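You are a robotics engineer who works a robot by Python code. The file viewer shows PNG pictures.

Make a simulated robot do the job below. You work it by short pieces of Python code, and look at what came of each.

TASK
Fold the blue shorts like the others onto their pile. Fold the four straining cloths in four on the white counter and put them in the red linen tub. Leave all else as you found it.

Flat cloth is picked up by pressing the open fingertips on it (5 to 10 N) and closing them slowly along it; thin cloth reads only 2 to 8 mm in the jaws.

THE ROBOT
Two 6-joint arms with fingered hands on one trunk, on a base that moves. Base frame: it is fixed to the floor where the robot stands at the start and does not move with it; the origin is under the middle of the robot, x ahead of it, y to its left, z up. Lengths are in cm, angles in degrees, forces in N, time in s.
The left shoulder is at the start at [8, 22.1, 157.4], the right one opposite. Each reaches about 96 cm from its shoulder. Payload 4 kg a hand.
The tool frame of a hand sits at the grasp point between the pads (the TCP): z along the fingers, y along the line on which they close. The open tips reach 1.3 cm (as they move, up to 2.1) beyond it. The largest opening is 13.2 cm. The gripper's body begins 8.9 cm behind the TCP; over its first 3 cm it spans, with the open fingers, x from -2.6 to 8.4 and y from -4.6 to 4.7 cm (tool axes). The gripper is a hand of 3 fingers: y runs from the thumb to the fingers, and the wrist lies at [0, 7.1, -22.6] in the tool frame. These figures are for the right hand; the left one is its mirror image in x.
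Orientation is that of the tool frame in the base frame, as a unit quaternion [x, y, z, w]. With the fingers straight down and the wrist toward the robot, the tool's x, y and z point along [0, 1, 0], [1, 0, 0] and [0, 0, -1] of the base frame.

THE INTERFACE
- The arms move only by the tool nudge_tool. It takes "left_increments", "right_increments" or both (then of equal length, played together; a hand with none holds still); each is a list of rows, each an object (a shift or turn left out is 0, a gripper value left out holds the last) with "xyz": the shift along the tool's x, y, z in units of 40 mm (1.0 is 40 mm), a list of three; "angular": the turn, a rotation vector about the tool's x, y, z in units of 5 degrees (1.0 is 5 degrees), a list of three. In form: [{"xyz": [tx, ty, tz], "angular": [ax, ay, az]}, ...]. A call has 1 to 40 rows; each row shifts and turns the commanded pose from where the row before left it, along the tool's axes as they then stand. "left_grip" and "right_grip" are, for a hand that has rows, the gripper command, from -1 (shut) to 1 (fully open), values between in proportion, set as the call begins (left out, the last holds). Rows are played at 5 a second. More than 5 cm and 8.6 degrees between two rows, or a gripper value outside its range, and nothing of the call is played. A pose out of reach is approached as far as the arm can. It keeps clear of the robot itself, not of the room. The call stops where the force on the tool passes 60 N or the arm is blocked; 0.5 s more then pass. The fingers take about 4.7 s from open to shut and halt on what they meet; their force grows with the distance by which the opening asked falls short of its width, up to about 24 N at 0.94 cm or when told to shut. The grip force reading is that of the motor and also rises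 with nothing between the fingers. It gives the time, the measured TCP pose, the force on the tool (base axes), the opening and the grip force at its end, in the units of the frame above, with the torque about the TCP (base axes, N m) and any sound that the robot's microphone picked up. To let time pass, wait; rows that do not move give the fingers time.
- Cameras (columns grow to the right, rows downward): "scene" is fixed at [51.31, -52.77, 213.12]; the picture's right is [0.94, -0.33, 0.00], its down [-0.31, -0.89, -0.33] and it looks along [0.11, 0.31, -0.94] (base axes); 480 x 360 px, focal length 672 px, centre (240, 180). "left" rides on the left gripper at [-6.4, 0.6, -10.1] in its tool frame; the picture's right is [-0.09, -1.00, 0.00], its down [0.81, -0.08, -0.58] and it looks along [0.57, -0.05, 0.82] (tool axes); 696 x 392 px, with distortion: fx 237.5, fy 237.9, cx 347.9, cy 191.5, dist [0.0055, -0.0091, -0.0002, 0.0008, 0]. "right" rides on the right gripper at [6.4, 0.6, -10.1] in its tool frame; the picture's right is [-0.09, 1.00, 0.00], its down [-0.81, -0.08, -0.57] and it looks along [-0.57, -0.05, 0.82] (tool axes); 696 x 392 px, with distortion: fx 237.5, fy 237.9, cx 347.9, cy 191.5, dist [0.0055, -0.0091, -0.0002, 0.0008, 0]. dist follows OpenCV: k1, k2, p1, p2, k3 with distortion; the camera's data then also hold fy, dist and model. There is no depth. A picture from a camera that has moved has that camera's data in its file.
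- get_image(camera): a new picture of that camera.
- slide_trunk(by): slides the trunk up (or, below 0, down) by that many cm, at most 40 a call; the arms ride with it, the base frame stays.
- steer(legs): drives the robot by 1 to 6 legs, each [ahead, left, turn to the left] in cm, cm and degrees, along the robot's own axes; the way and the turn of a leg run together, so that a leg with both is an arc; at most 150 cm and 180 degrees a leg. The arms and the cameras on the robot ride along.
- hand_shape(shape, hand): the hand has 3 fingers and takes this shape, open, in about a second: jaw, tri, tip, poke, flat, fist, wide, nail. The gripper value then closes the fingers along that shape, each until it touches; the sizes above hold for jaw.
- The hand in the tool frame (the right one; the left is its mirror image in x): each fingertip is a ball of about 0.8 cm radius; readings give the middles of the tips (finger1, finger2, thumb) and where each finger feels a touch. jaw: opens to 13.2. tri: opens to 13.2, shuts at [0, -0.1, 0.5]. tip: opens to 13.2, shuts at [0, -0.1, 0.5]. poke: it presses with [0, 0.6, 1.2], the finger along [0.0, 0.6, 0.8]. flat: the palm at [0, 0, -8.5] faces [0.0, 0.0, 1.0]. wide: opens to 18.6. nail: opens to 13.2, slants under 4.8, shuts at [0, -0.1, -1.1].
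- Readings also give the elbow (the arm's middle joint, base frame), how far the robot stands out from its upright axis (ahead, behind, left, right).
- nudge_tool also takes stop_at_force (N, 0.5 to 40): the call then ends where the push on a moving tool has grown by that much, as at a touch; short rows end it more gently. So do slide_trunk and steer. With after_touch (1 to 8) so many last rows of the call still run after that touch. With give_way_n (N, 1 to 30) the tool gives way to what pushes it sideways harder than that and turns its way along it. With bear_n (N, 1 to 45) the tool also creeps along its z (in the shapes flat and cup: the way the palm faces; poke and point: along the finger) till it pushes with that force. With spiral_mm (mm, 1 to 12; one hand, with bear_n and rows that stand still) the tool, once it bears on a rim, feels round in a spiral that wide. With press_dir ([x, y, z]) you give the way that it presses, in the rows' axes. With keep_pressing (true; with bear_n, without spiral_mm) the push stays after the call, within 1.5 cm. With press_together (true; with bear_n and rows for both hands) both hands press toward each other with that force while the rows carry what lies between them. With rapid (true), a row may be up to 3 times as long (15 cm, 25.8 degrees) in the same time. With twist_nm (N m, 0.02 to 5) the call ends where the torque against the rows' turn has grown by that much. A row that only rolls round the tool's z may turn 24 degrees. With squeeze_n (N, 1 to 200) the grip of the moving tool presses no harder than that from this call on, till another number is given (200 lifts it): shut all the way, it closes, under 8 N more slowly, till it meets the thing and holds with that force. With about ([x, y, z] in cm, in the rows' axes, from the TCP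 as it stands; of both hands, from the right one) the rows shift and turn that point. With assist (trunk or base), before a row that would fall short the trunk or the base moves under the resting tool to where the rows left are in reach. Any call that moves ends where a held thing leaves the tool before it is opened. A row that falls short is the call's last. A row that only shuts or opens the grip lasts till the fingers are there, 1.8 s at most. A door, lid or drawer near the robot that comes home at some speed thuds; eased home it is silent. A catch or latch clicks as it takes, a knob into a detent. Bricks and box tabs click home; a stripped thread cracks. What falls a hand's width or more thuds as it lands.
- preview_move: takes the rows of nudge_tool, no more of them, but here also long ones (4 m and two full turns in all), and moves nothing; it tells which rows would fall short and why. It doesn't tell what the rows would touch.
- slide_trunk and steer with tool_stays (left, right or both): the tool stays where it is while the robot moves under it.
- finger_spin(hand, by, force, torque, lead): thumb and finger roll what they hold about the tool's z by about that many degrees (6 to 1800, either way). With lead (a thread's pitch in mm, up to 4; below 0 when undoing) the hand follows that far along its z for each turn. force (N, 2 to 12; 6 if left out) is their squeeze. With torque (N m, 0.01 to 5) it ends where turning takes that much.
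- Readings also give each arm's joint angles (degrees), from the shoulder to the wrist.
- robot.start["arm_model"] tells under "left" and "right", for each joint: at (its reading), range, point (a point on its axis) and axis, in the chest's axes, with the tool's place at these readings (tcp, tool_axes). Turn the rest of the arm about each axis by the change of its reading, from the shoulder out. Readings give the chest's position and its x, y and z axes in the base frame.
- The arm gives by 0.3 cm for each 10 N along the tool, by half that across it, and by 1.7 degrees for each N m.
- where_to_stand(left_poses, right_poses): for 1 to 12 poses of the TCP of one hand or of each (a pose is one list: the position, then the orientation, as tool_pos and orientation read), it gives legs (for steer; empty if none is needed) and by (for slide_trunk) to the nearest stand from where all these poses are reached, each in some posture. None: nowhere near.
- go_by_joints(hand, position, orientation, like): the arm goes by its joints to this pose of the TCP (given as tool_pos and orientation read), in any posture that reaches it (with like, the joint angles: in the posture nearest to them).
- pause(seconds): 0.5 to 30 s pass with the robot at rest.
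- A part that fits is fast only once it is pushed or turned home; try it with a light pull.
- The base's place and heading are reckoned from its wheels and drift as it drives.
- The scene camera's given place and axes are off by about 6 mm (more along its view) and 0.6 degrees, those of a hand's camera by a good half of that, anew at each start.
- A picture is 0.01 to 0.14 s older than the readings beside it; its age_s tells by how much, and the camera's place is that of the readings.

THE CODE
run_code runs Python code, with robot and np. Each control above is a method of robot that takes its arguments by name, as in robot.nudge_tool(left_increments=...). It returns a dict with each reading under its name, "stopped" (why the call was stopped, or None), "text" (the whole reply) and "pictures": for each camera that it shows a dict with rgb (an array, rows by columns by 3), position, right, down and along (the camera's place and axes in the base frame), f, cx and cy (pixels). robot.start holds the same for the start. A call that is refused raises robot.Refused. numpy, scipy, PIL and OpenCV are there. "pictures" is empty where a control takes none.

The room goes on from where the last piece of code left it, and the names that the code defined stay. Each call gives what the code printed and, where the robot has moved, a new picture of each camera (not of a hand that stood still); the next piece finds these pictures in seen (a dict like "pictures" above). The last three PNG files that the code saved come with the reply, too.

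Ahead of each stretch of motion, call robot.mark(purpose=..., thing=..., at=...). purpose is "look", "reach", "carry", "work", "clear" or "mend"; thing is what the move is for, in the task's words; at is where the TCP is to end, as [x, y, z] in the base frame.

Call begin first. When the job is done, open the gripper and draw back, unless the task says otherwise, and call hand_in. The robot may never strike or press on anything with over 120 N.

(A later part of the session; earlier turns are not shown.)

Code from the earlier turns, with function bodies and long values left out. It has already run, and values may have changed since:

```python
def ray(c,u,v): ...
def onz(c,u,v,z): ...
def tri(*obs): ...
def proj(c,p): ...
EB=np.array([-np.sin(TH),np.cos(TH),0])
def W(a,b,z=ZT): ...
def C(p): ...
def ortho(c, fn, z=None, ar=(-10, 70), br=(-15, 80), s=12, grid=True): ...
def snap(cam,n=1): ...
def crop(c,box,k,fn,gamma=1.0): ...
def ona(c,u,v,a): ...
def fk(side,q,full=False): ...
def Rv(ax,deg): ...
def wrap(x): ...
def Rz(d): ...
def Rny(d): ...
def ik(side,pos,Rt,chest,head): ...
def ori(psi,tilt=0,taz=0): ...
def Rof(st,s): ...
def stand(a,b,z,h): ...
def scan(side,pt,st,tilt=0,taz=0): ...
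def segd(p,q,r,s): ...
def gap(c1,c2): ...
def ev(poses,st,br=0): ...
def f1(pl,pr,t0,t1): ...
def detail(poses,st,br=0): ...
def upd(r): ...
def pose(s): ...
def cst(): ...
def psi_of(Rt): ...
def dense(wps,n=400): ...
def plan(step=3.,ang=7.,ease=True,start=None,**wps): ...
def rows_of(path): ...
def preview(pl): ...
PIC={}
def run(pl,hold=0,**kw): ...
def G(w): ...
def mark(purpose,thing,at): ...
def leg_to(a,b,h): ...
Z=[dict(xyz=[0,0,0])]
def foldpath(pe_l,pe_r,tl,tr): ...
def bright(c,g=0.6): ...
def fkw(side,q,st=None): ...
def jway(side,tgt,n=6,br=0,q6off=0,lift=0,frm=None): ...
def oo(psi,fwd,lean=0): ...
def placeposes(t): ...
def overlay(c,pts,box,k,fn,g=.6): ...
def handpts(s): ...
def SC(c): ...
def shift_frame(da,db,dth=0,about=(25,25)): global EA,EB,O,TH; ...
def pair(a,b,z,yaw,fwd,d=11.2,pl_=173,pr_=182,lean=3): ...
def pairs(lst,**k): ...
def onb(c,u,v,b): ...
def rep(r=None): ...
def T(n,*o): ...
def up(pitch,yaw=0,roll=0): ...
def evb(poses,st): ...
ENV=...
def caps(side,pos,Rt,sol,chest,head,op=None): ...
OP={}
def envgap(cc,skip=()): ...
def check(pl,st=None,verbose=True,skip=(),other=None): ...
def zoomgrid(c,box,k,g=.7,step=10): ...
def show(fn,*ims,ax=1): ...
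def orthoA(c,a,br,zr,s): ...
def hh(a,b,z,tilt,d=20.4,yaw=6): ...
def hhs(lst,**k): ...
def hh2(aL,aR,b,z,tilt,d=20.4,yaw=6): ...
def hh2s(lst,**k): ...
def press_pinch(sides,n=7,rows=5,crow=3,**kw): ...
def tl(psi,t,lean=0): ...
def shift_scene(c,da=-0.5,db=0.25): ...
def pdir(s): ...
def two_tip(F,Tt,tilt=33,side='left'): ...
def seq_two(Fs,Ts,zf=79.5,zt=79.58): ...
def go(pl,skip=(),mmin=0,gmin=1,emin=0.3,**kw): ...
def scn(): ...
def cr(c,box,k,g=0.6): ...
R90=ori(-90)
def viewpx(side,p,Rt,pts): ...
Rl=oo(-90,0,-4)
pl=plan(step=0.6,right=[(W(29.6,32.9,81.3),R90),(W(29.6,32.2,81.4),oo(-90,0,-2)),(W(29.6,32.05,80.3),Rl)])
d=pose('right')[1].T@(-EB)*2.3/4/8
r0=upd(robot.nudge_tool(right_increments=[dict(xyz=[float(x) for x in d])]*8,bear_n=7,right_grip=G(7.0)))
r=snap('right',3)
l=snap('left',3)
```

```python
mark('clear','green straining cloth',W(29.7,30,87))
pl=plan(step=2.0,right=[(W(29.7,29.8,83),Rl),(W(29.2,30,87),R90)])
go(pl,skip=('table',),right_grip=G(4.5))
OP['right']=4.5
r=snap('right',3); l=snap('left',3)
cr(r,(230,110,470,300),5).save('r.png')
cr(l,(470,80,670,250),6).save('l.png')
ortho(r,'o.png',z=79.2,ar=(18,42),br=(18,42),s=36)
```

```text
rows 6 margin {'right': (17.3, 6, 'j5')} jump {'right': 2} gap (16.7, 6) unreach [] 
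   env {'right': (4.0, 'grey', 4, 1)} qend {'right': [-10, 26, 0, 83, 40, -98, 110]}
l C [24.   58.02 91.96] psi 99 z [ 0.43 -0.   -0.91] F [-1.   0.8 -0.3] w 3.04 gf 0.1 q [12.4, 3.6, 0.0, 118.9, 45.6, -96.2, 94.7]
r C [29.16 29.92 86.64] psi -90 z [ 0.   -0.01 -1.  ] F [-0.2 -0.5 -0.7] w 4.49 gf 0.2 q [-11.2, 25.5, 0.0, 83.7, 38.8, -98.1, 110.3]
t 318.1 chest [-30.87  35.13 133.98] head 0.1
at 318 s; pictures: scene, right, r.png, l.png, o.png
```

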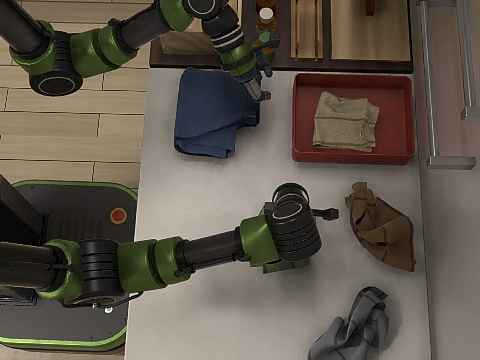

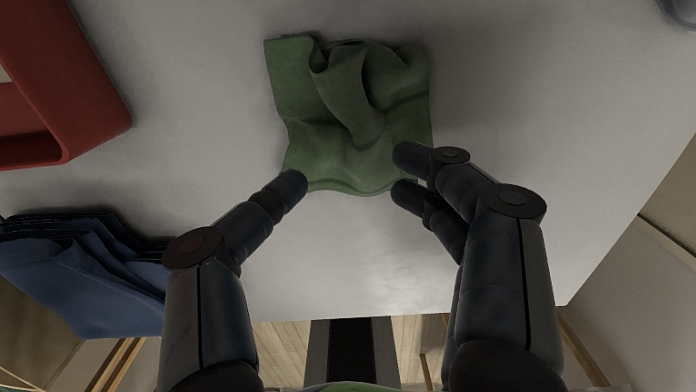

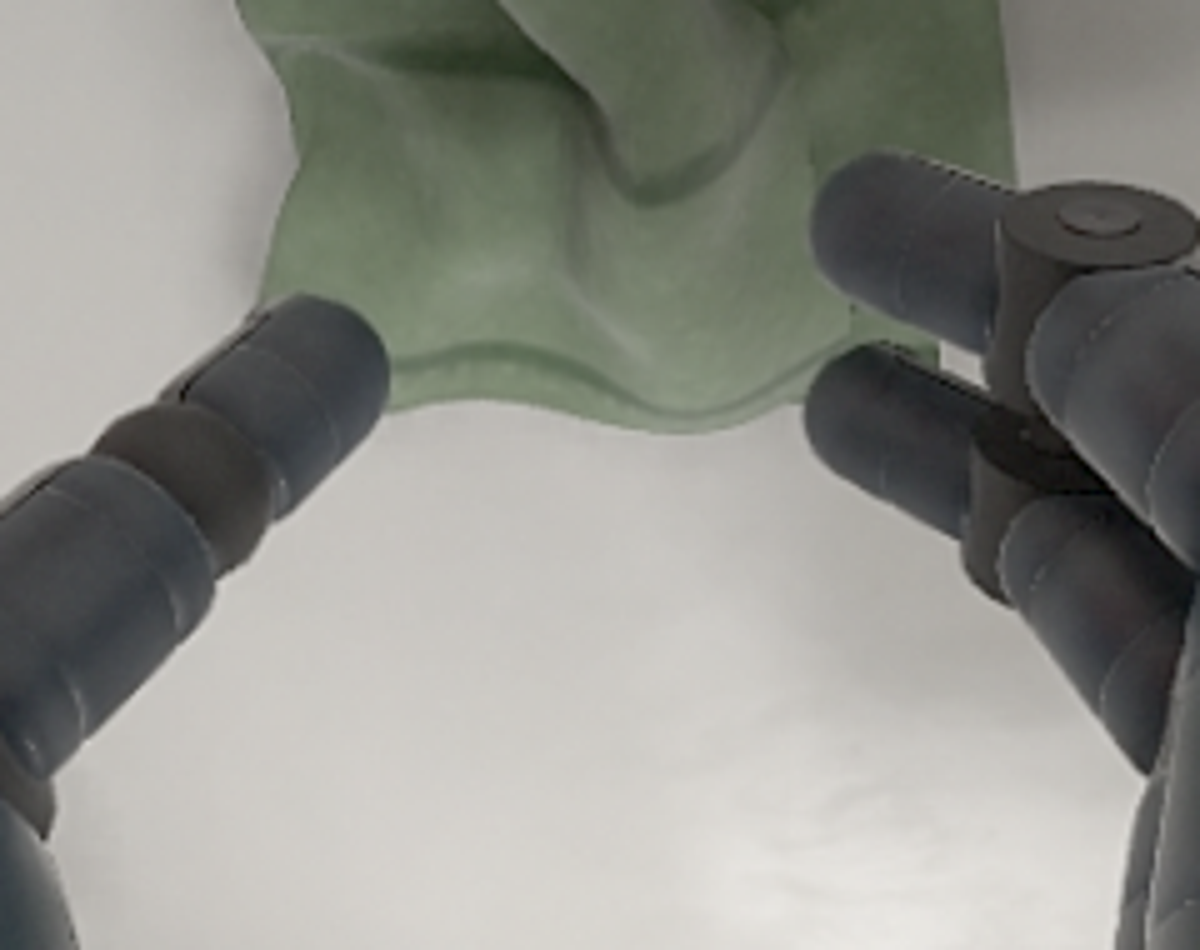

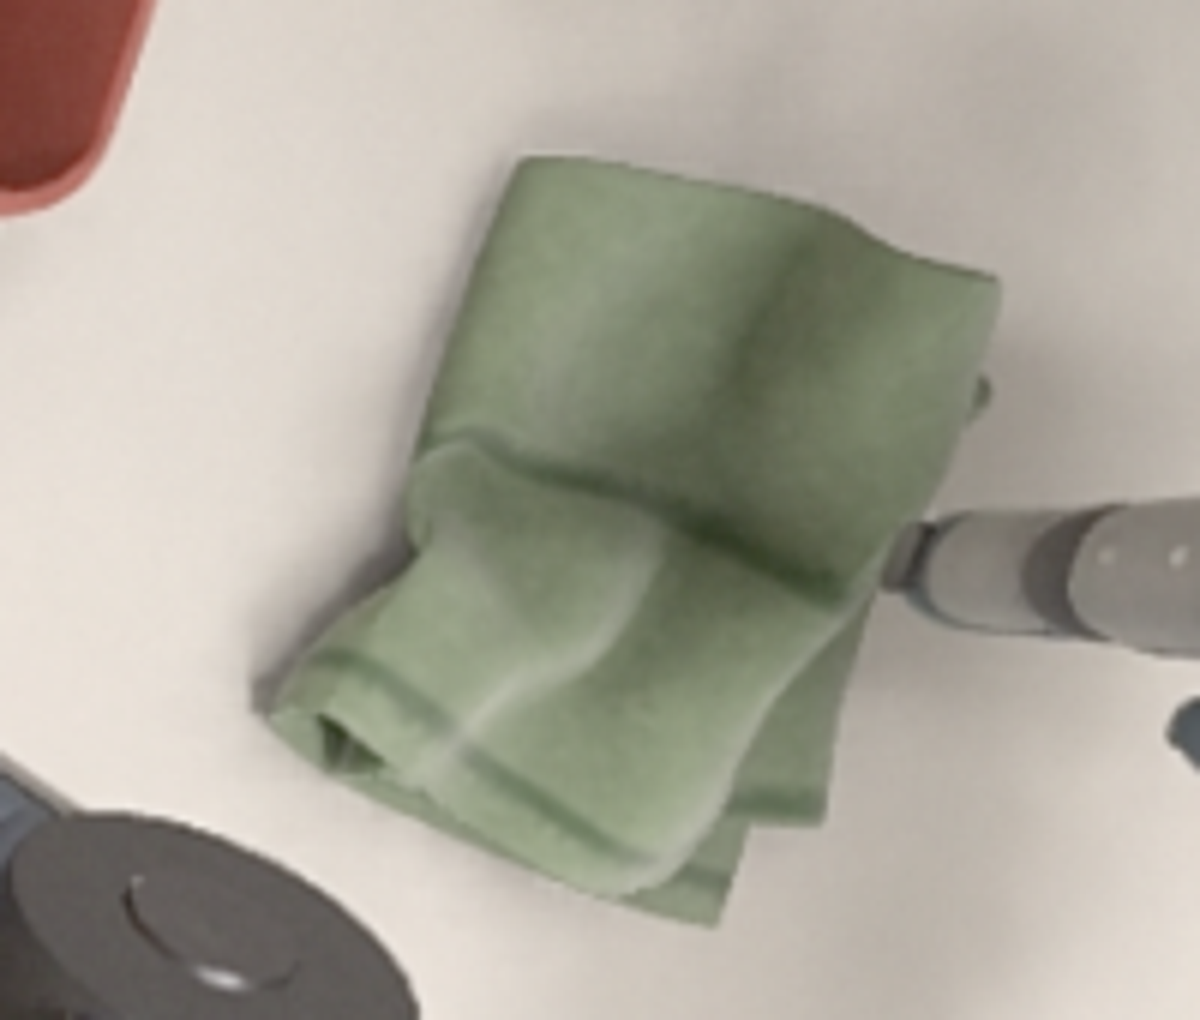

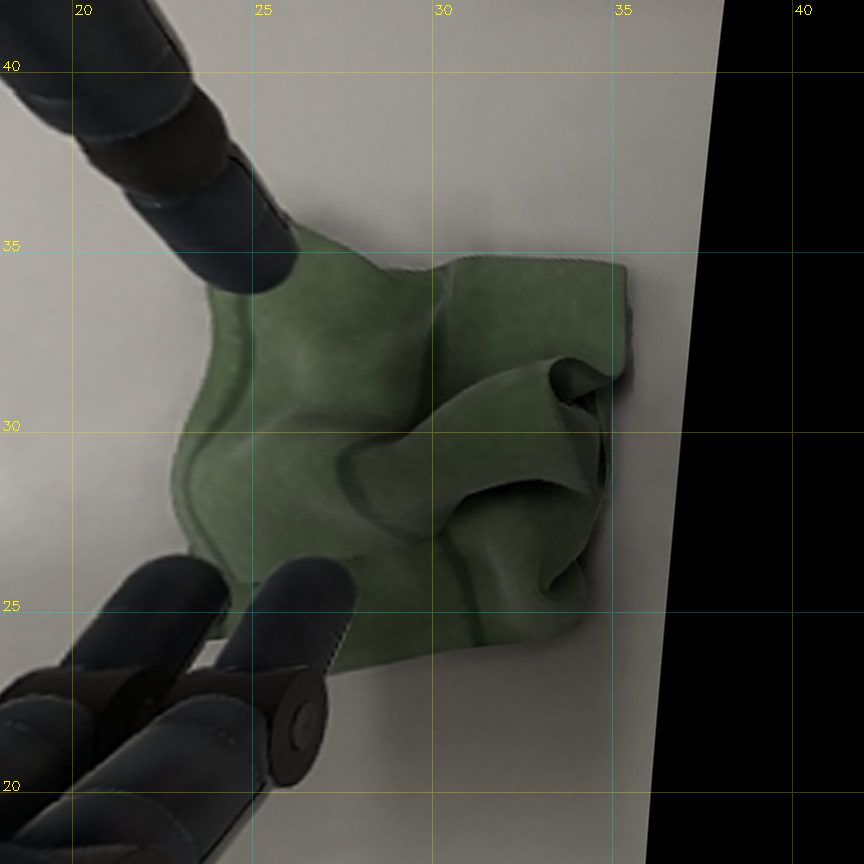

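```python
r=snap('right',6)
cr(r,(255,20,445,200),7,g=0.5).save('r.png')
for z in (79,80,81,82,83):
    print(z,np.round(C(onz(l,636.7,126.7,z)),1),np.round(C(onz(l,617,173,z)),1),np.round(C(onz(l,608,115,z)),1))
print(C(r['position']))
```

```text
79 [36.6 24.1 79. ] [30.9 24.3 79. ] [36.7 28.7 79. ]
80 [36.2 25.5 80. ] [30.7 25.7 80. ] [36.3 29.9 80. ]
81 [35.7 27.  81. ] [30.5 27.2 81. ] [35.8 31.2 81. ]
82 [35.2 28.4 82. ] [30.2 28.6 82. ] [35.4 32.4 82. ]
83 [34.8 29.9 83. ] [30. 30. 83.] [34.9 33.7 83. ]
[35.67 29.54 96.71]
at 318 s; pictures: r.png
```

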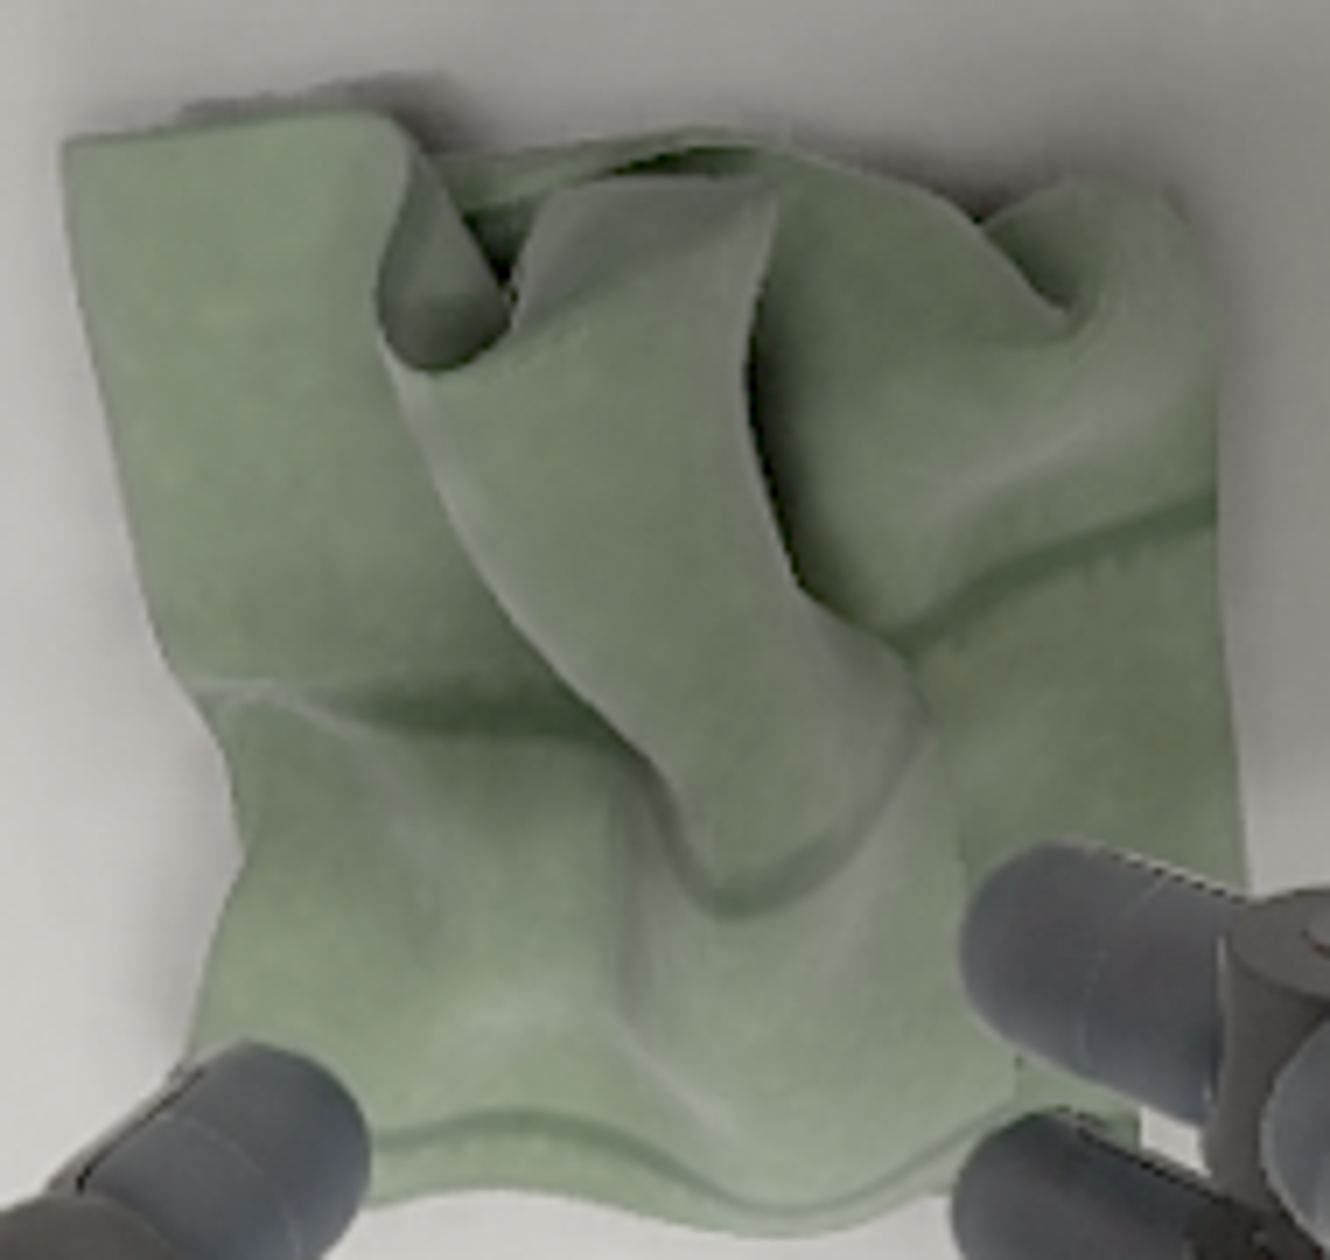

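```python
OP['left']=0.3;OP['right']=2.4
RL=oo(90,0,-38); RR=oo(-90,0,50)
pinL=W(32.6,32.9,80.9)
plx=plan(left=[(W(28,47,92),oo(95,12,-18)),(W(32.3,36.5,85.5),oo(90,0,-35)),(W(32.6,33.4,82.6),RL)],
         right=[(W(31,26,87),oo(-90,0,22)),(W(33,24.2,84.2),oo(-90,0,44)),(W(33.2,25.6,82.9),RR)])
print(check(plx,skip=('table',)))
st={'left':plx['left'][-1],'right':plx['right'][-1]}
ply=plan(start=st,left=[(W(32.6,32.9,79.9),RL)],right=[(W(33.2,29.1,82.4),RR)])
print(check(ply,skip=()))
```

```text
rows 12 margin {'left': (17.7, 4, 'j5'), 'right': (16.1, 12, 'j5')} jump {'left': 10, 'right': 9} gap (3.4, 12) unreach [] 
   env {'left': (4.2, 'tubR', 4, 9), 'right': (-1.3, 'grey', 4, 10)} qend {'left': [-5, 31, 0, 52, 79, -84, 84], 'right': [10, 39, 0, 31, 87, -99, 70]}
(16.1, 3.4, [])
rows 3 margin {'left': (28.5, 3, 'j5'), 'right': (16.5, 1, 'j5')} jump {'left': 3, 'right': 1} gap (-0.3, 3) unreach [] 
   env {'left': (-0.2, 'table', 5, 3), 'right': (-1.3, 'grey', 4, 1)} qend {'left': [-5, 33, 0, 44, 80, -82, 78], 'right': [6, 38, 0, 32, 88, -96, 70]}
(16.5, -0.3, [])
at 318 s; pictures: none, as the robot has not moved
```

```python
ENV['grey']=(39,51,-3,20,78,85);ENV['grey2']=(34,40,-3,14,78,84)
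for la,ll,lf,rl in [(31.5,-40,0,55),(30.5,-40,0,55),(32.5,-40,20,55),(32.5,-38,30,55),(33,-35,35,52)]:
    RL=oo(90,lf,ll);RR=oo(-90,0,rl)
    ply=plan(start=st,left=[(W(la,33.4,80.0),RL)],right=[(W(33.2,29.1,82.4),RR)])
    print(la,ll,lf,rl);check(ply,skip=())
    print([np.round(C(W(la,33.4,80)+RL@np.array(v)),1) for v in[(1.2,.8,.5),(-1.2,.8,.5),(0,-.9,.4)]])
```

```text
31.5 -40 0 55
rows 3 margin {'left': (31.0, 1, 'j5'), 'right': (5.3, 2, 'j5')} jump {'left': 2, 'right': 7} gap (1.5, 2) unreach [('r', 3)] 
   env {'left': (-0.1, 'table', 5, 3), 'right': (1.5, 'grey2', 2, 2)} qend {'left': [-4, 31, 0, 47, 81, -84, 78], 'right': [8, 43, 0, 20, 90, -98, 63]}
[array([30.3, 33.7, 79.1]), array([32.7, 33.7, 79.1]), array([31.5, 32.5, 80.3])]
30.5 -40 0 55
rows 3 margin {'left': (31.0, 1, 'j5'), 'right': (5.3, 2, 'j5')} jump {'left': 2, 'right': 7} gap (1.8, 2) unreach [('r', 3)] 
   env {'left': (-0.1, 'table', 5, 3), 'right': (1.5, 'grey2', 2, 2)} qend {'left': [-4, 28, 0, 51, 81, -84, 80], 'right': [8, 43, 0, 20, 90, -98, 63]}
[array([29.3, 33.7, 79.1]), array([31.7, 33.7, 79.1]), array([30.5, 32.5, 80.3])]
32.5 -40 20 55
rows 5 margin {'left': (31.4, 1, 'j5'), 'right': (7.1, 3, 'j5')} jump {'left': 6, 'right': 5} gap (1.6, 3) unreach [('r', 4), ('r', 5)] 
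   env {'left': (-0.4, 'table', 5, 5), 'right': (1.6, 'table', 7, 3)} qend {'left': [-5, 24, 0, 57, 82, -81, 62], 'right': [8, 42, 0, 22, 90, -98, 64]}
[array([31.7, 33.7, 78.7]), array([33.9, 33.7, 79.6]), array([32.4, 32.5, 80.3])]
32.5 -38 30 55
rows 6 margin {'left': (31.5, 1, 'j5'), 'right': (5.2, 4, 'j5')} jump {'left': 7, 'right': 4} gap (1.6, 4) unreach [('r', 5), ('r', 6)] 
   env {'left': (-0.5, 'table', 5, 6), 'right': (1.5, 'grey2', 2, 4)} qend {'left': [-5, 19, 0, 63, 81, -78, 54], 'right': [8, 43, 0, 20, 90, -98, 63]}
[array([31.9, 33.7, 78.6]), array([34. , 33.7, 79.8]), array([32.4, 32.4, 80.2])]
33 -35 35 52
rows 7 margin {'left': (31.6, 1, 'j5'), 'right': (11.6, 7, 'j5')} jump {'left': 6, 'right': 1} gap (1.1, 7) unreach [] 
   env {'left': (-0.5, 'table', 5, 7), 'right': (1.4, 'table', 5, 7)} qend {'left': [-6, 17, 0, 66, 79, -74, 51], 'right': [6, 40, 0, 27, 89, -97, 67]}
[array([32.5, 33.8, 78.6]), array([34.5, 33.8, 80. ]), array([32.9, 32.4, 80.2])]
at 318 s; pictures: none, as the robot has not moved
```

```python
RR=oo(-90,4,50)
mark('mend','green straining cloth',W(33.1,29.0,82.4))
plx=plan(right=[(W(31,26.3,86.8),oo(-90,2,22)),(W(32.9,24.6,84.3),oo(-90,4,44)),(W(33.1,26.0,82.9),RR)])
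go(plx,skip=('table',),right_grip=G(2.4))
r=snap('right',3); l=snap('left',3)
cr(r,(200,30,540,280),4).save('r.png')
cr(l,(470,80,670,250),6).save('l.png')
```

```text
rows 9 margin {'right': (16.2, 9, 'j5')} jump {'right': 11} gap (18.5, 0) unreach [] 
   env {'right': (2.6, 'grey2', 4, 8)} qend {'right': [9, 36, 0, 36, 87, -99, 68]}
l C [23.99 57.99 91.98] psi 99 z [ 0.43 -0.   -0.91] F [-1.   0.8 -0.5] w 3.04 gf 0.1 q [12.4, 3.6, 0.0, 119.0, 45.6, -96.2, 94.7]
r C [33.03 25.97 82.91] psi -86 z [ 0.05  0.77 -0.64] F [ 0.6  0.1 -1. ] w 2.46 gf 0.1 q [8.9, 33.9, 0.0, 40.5, 87.7, -98.4, 70.2]
t 320.5 chest [-30.85  35.07 133.98] head 0.1
at 320 s; pictures: scene, right, r.png, l.png
```

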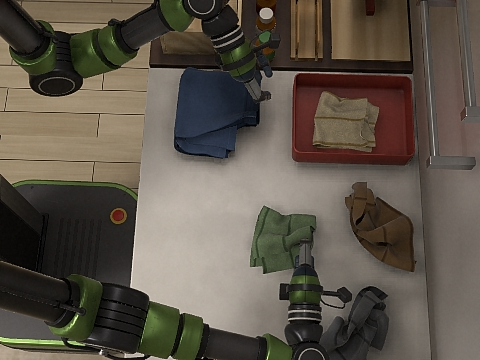

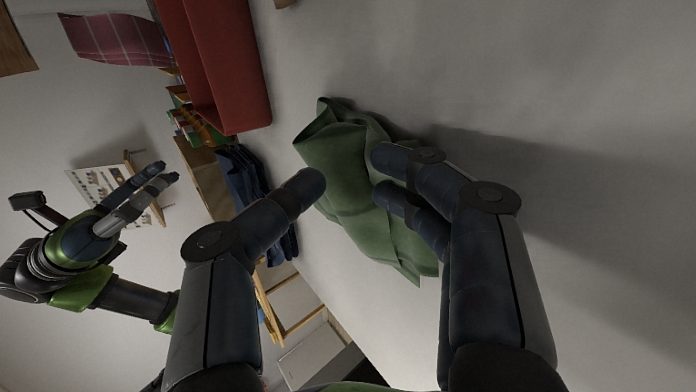

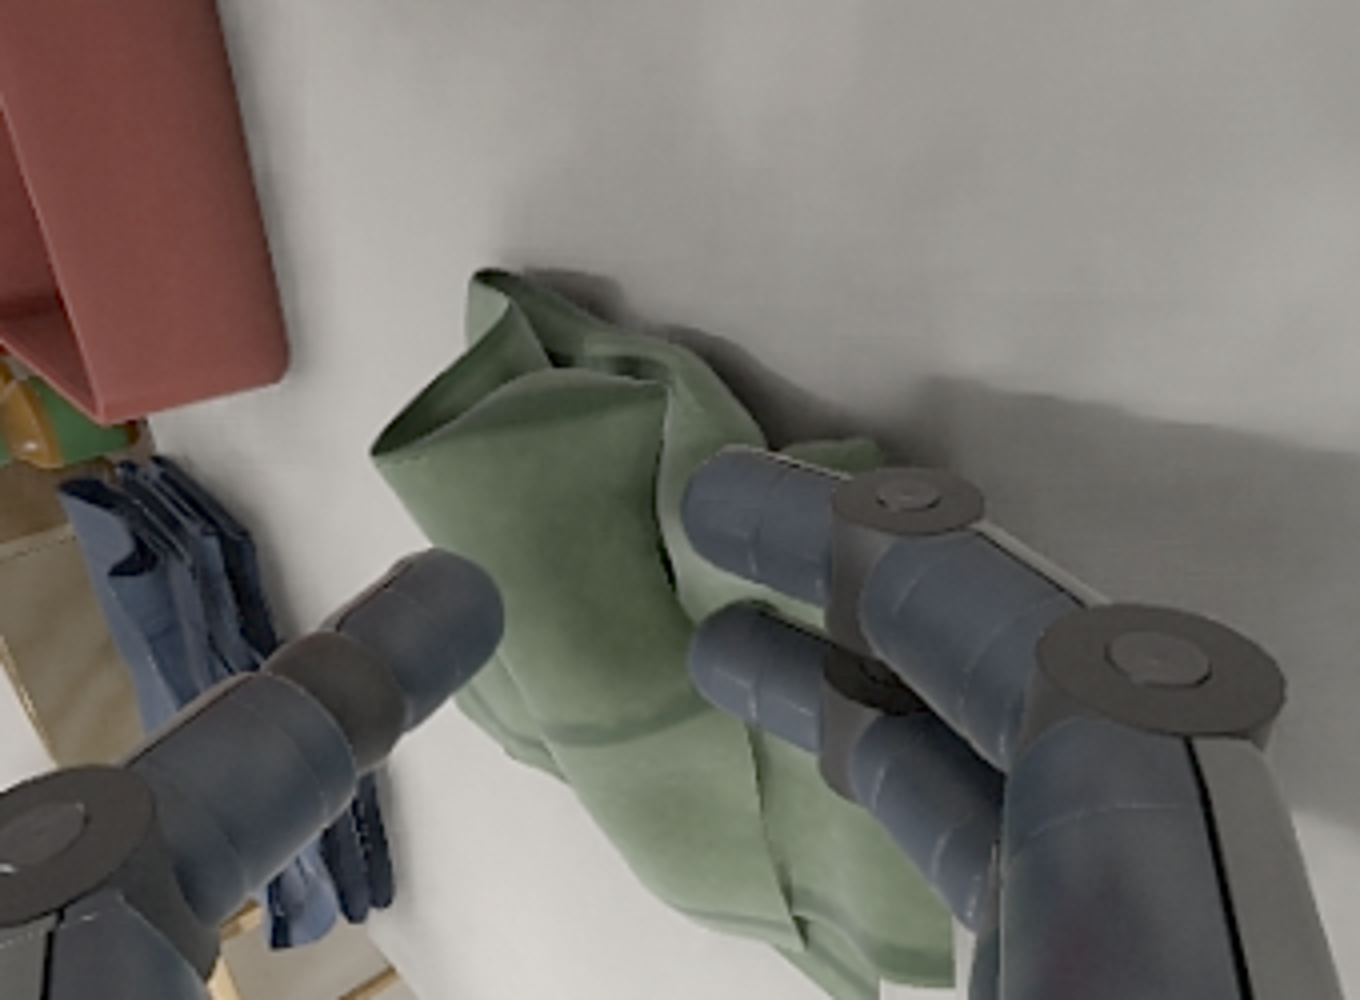

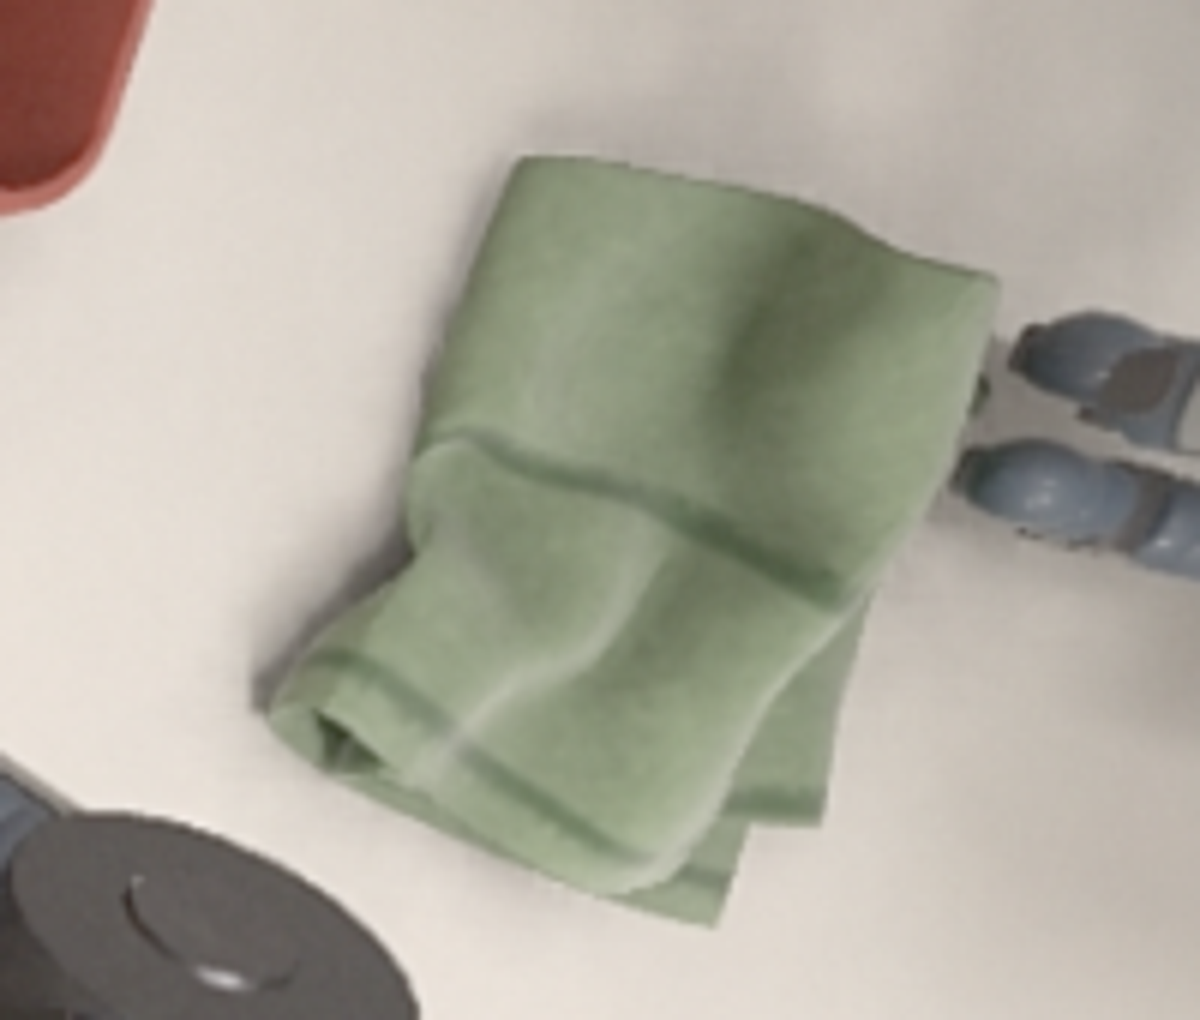

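```python
print([ (k,np.round(C(v['position']),1)) for k,v in PIC.items()])
# earlier right view rebuilt from its pose
def camat(side,p,Rt,like):
    c=dict(like);P0,R0=pose(side)
    M=Rt@R0.T
    c['position']=p+M@(np.array(like['position'])-P0)
    for k in('right','down','along'): c[k]=M@np.array(like[k])
    return c
r_old=camat('right',W(29.16,29.92,86.64),oo(-90,0,-0.5),r)
print(np.round(C(r_old['position']),2))
T('corner',(r,366.3,126.3),(r_old,365.7,46.4))
T('top',(r,293.7,143.7),(r_old,316.4,73.1))
T('top l',(r,293.7,143.7),(l,636.7,126.7))
T('kink',(r,370,180),(r_old,369.3,104.3))
T('near corner',(r,401,267),(r_old,400.7,175))
T('creasefar',(r,319,98),(r_old,264,40))
```

```text
[]
[35.66 29.41 96.69]
corner [34.52 28.31 79.4 ] [0.09, 0.09]
top [33.75 31.13 83.03] [0.01, 0.01]
top l [34.36 30.33 83.44] [0.26, 0.26]
kink [30.85 28.18 79.22] [0.02, 0.02]
near corner [24.04 25.43 78.47] [0.22, 0.22]
creasefar [35.34 34.75 78.48] [0.0, 0.0]
at 320 s; pictures: none, as the robot has not moved
```

```python
OP['left']=2.5
RL=oo(90,0,-3)
mark('mend','green straining cloth',W(32.9,31.6,80.4))
plx=plan(left=[(W(28,46,92),oo(95,12,-3)),(W(32.3,34,87.5),oo(91,2,-3)),(W(32.9,31.75,84.8),RL),(W(32.9,31.6,80.4),RL)],
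         right=[(W(31.5,21.5,85),oo(-90,6,48)),(W(29,17,87.5),oo(-90,10,45)),(W(28,15.5,88.5),oo(-90,12,44)),(W(27.8,15,88.7),oo(-90,12,44))])
go(plx,skip=('table',),left_grip=G(2.5))
r=snap('right',3); l=snap('left',3)
cr(l,(180,30,520,280),4).save('l.png')
cr(r,(220,60,480,250),5).save('r.png')
```

```text
rows 13 margin {'left': (17.1, 5, 'j5'), 'right': (4.8, 13, 'j5')} jump {'left': 8, 'right': 4} gap (9.2, 10) unreach [] 
   env {'left': (5.6, 'brown', 3, 13), 'right': (0.6, 'grey2', 4, 5)} qend {'left': [-17, 35, 0, 56, 42, -79, 104], 'right': [21, 22, 0, 72, 86, -110, 80]}
l C [32.98 31.66 80.39] psi 90 z [ 0.   -0.05 -1.  ] F [-0.2 -0.2  0.6] w 2.38 gf 0.0 q [-17.0, 33.7, 0.0, 59.1, 41.3, -80.1, 104.6]
r C [27.85 15.03 88.66] psi -79 z [ 0.15  0.7  -0.7 ] F [ 0.8  0.3 -2.2] w 2.46 gf 0.0 q [20.9, 21.9, 0.0, 73.1, 85.9, -110.1, 81.1]
t 324.5 chest [-30.8   34.95 133.98] head 0.1
at 325 s; pictures: scene, right, left, l.png, r.png
```

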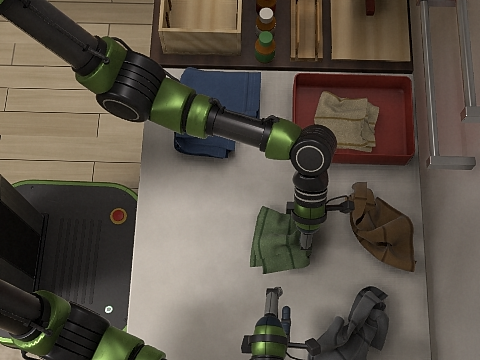

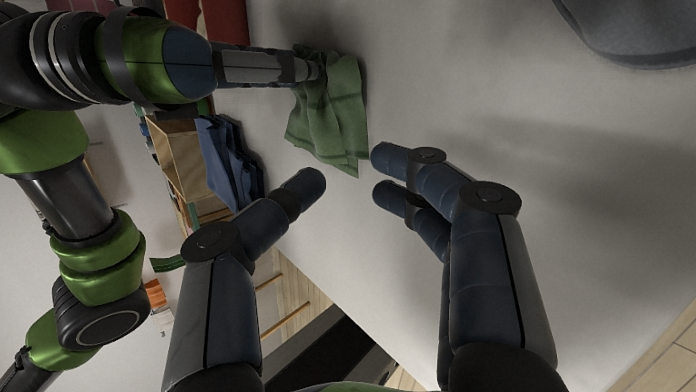

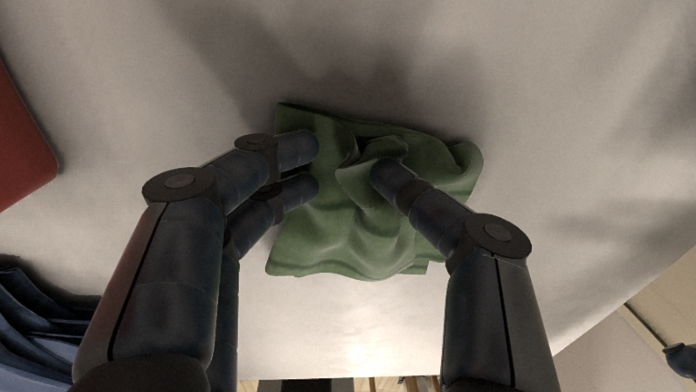

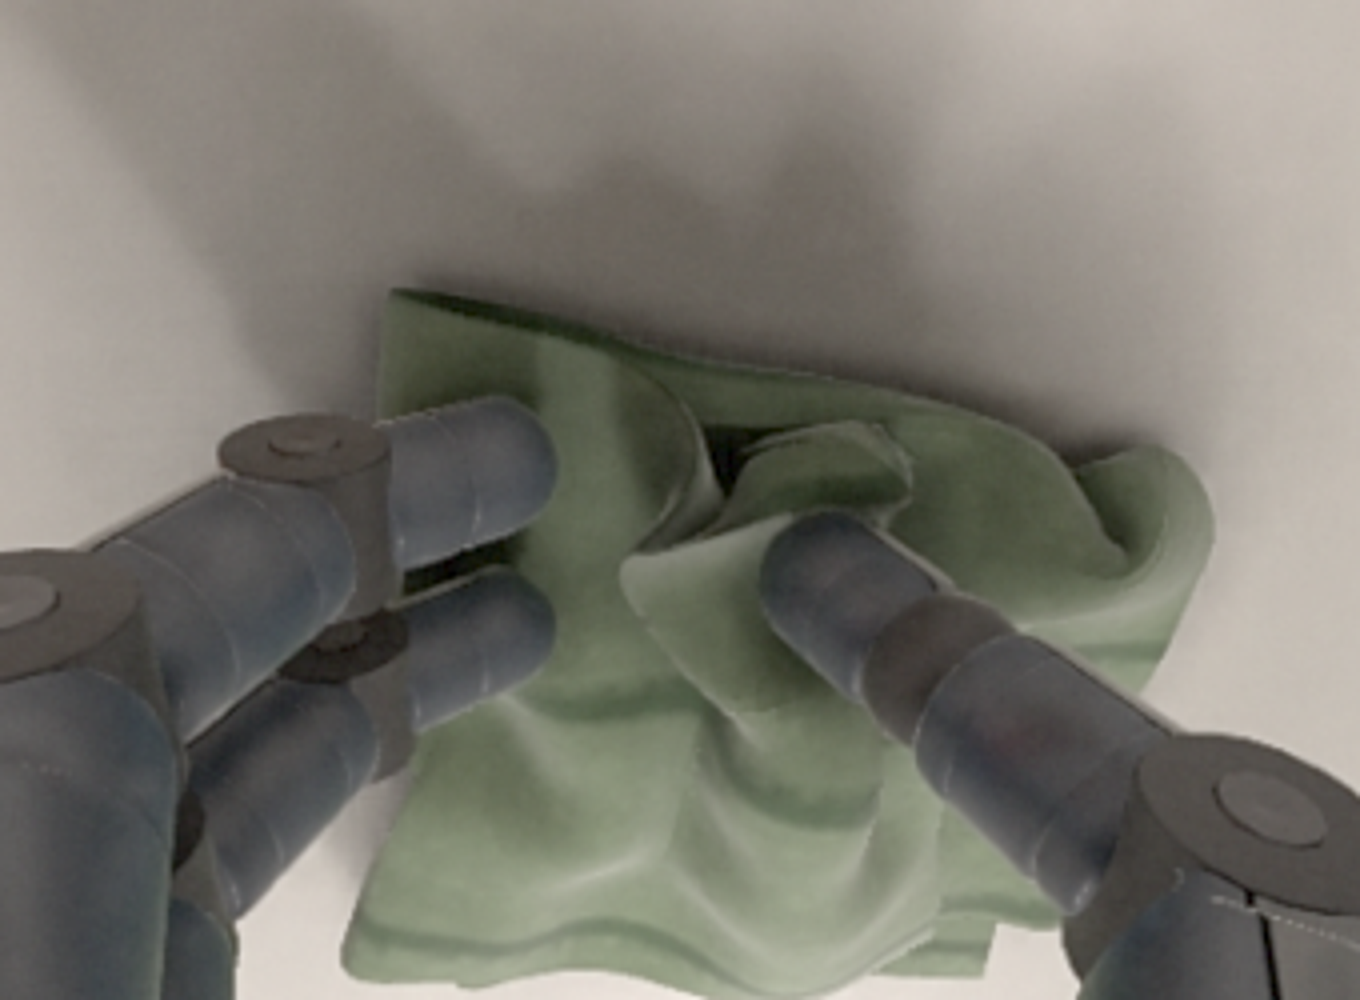

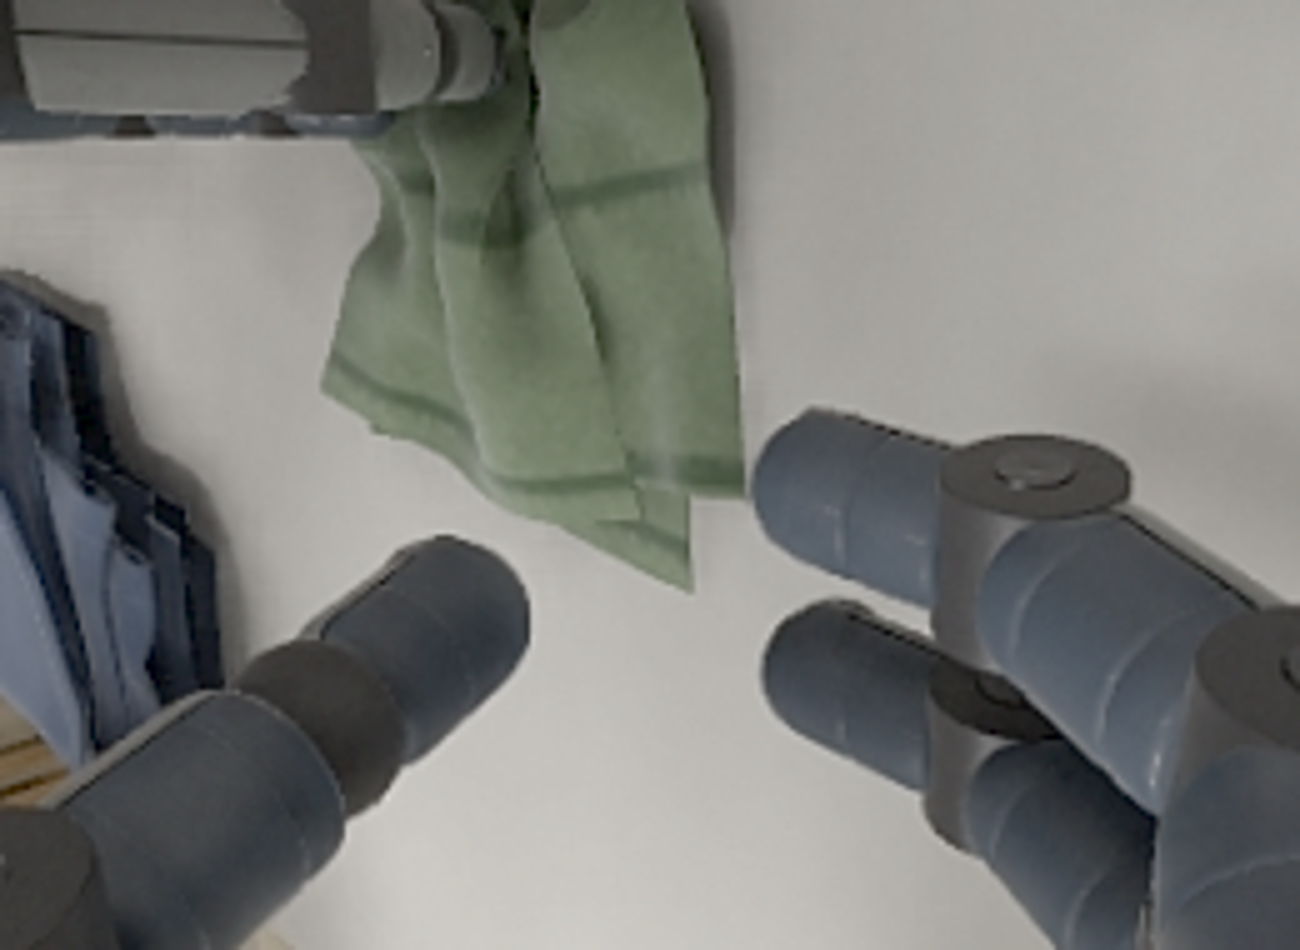

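```python
mark('mend','green straining cloth',W(32.9,29.3,79.8))
r0=upd(robot.nudge_tool(left_increments=Z*5,bear_n=6));rep(r0)
d=pose('left')[1].T@(-EB)*1.25/4/4
r0=upd(robot.nudge_tool(left_increments=[dict(xyz=[float(x) for x in d])]*4+Z,bear_n=6,left_grip=G(4.9)));rep(r0)
r=snap('right',3); l=snap('left',3)
cr(l,(180,30,520,280),4).save('l.png')
```

```text
l C [33.01 31.6  79.7 ] psi 90 z [ 0.   -0.05 -1.  ] F [-0.6 -0.   4.2] w 2.57 gf 0.1 q [-17.0, 34.0, 0.0, 57.4, 41.3, -79.0, 103.7]
r C [27.83 15.05 88.65] psi -79 z [ 0.15  0.7  -0.7 ] F [ 0.8  0.3 -2. ] w 2.46 gf 0.0 q [20.9, 22.0, 0.0, 72.9, 85.9, -110.1, 81.0]
t 326.2 chest [-30.86  34.96 133.99] head 0.1
l C [32.99 30.41 79.55] psi 90 z [ 0.   -0.05 -1.  ] F [0.1 0.9 3.3] w 3.28 gf 2.0 q [-18.2, 34.8, 0.0, 55.8, 41.2, -77.7, 104.1]
r C [27.82 15.04 88.68] psi -79 z [ 0.15  0.7  -0.7 ] F [ 1.   0.4 -1.8] w 2.46 gf 0.0 q [20.9, 21.9, 0.0, 73.0, 85.9, -110.1, 81.0]
t 328.0 chest [-30.84  34.97 133.99] head 0.1
at 328 s; pictures: scene, left, l.png
```

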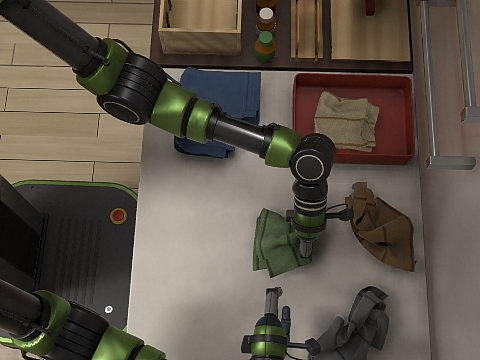

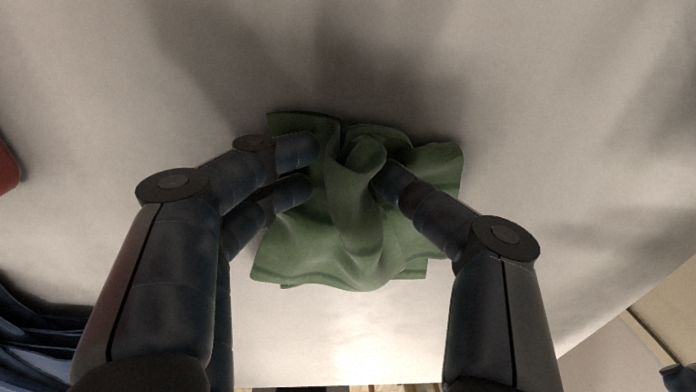

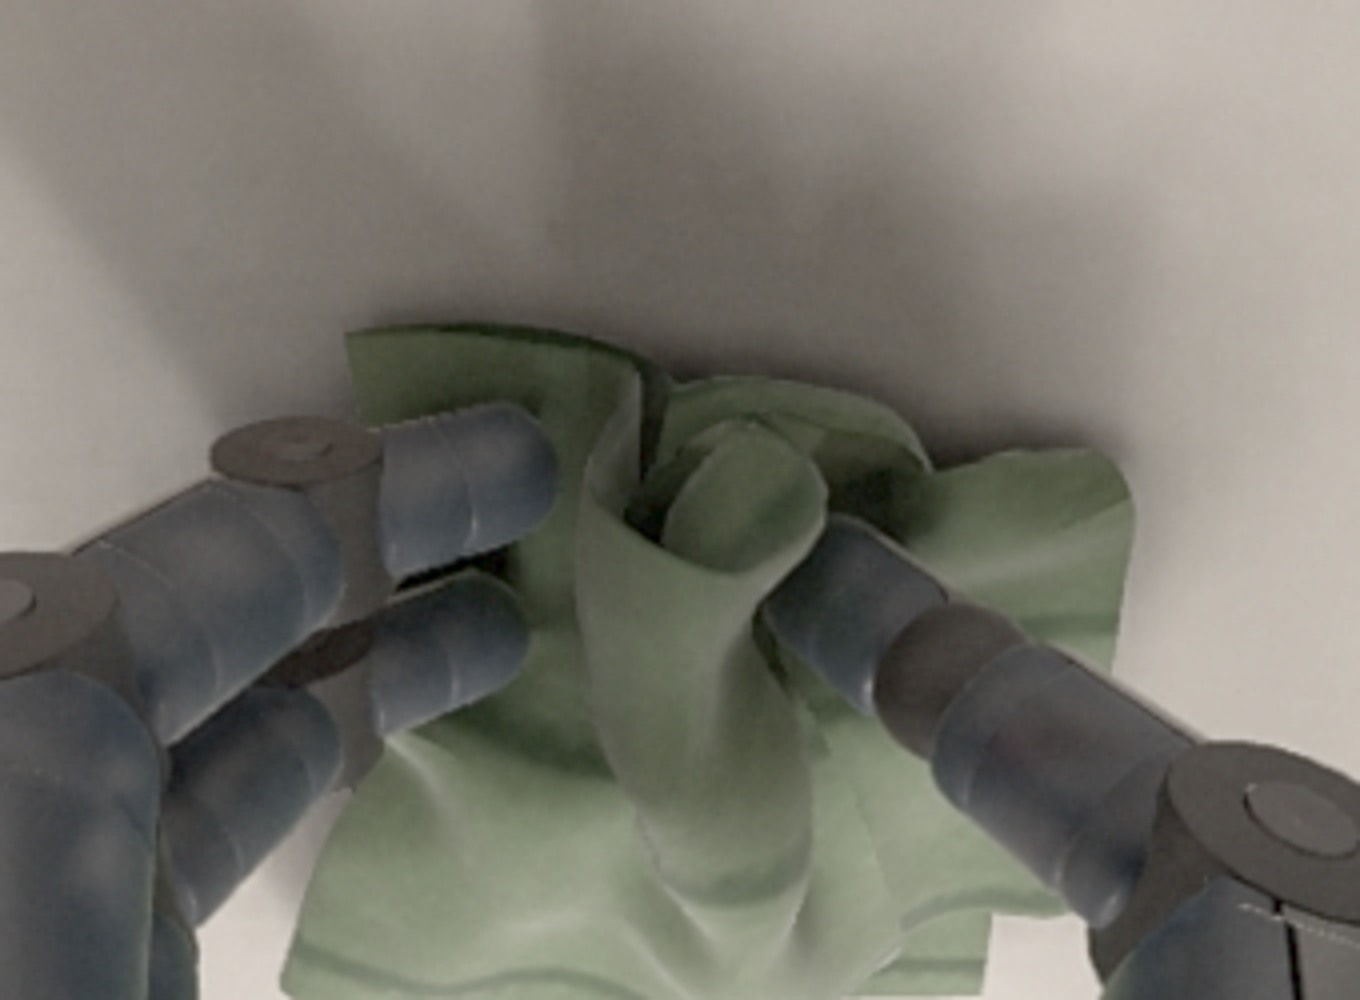

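```python
R90L=ori(90)
mark('mend','green straining cloth',W(31,33.3,84.5))
plx=plan(step=2.0,left=[(W(32.9,30.6,83),RL),(W(32.0,32,85.2),R90L),(W(31,33.3,84.8),R90L)])
go(plx,skip=('table',),left_grip=G(2.8))
r=snap('right',3); l=snap('left',3)
cr(l,(230,10,470,220),5).save('l.png')
cr(r,(240,20,420,200),6).save('r.png')
ortho(l,'o.png',z=79.0,ar=(18,42),br=(18,42),s=36)
```

```text
rows 6 margin {'left': (26.7, 6, 'j5')} jump {'left': 4} gap (8.8, 3) unreach [] 
   env {'left': (5.6, 'brown', 3, 1)} qend {'left': [-17, 31, 0, 71, 38, -88, 111]}
STOPPED: stopped in row 6 (left hand): the held thing left the tool; the commanded pose is now the measured one
!! stopped in row 6 (left hand): the held thing left the tool; the commanded pose is now the measured one
l C [30.99 33.26 84.67] psi 90 z [-0.   -0.01 -1.  ] F [-0.  -0.2  0.1] w 2.69 gf 0.1 q [-16.9, 30.3, 0.0, 72.5, 38.5, -89.1, 110.9]
r C [27.85 15.03 88.65] psi -79 z [ 0.15  0.7  -0.7 ] F [ 0.9  0.1 -2.2] w 2.46 gf 0.1 q [20.9, 21.9, 0.0, 73.0, 85.9, -110.1, 81.0]
t 329.8 chest [-30.8   34.95 133.98] head 0.1
at 330 s; pictures: scene, left, l.png, r.png, o.png
```

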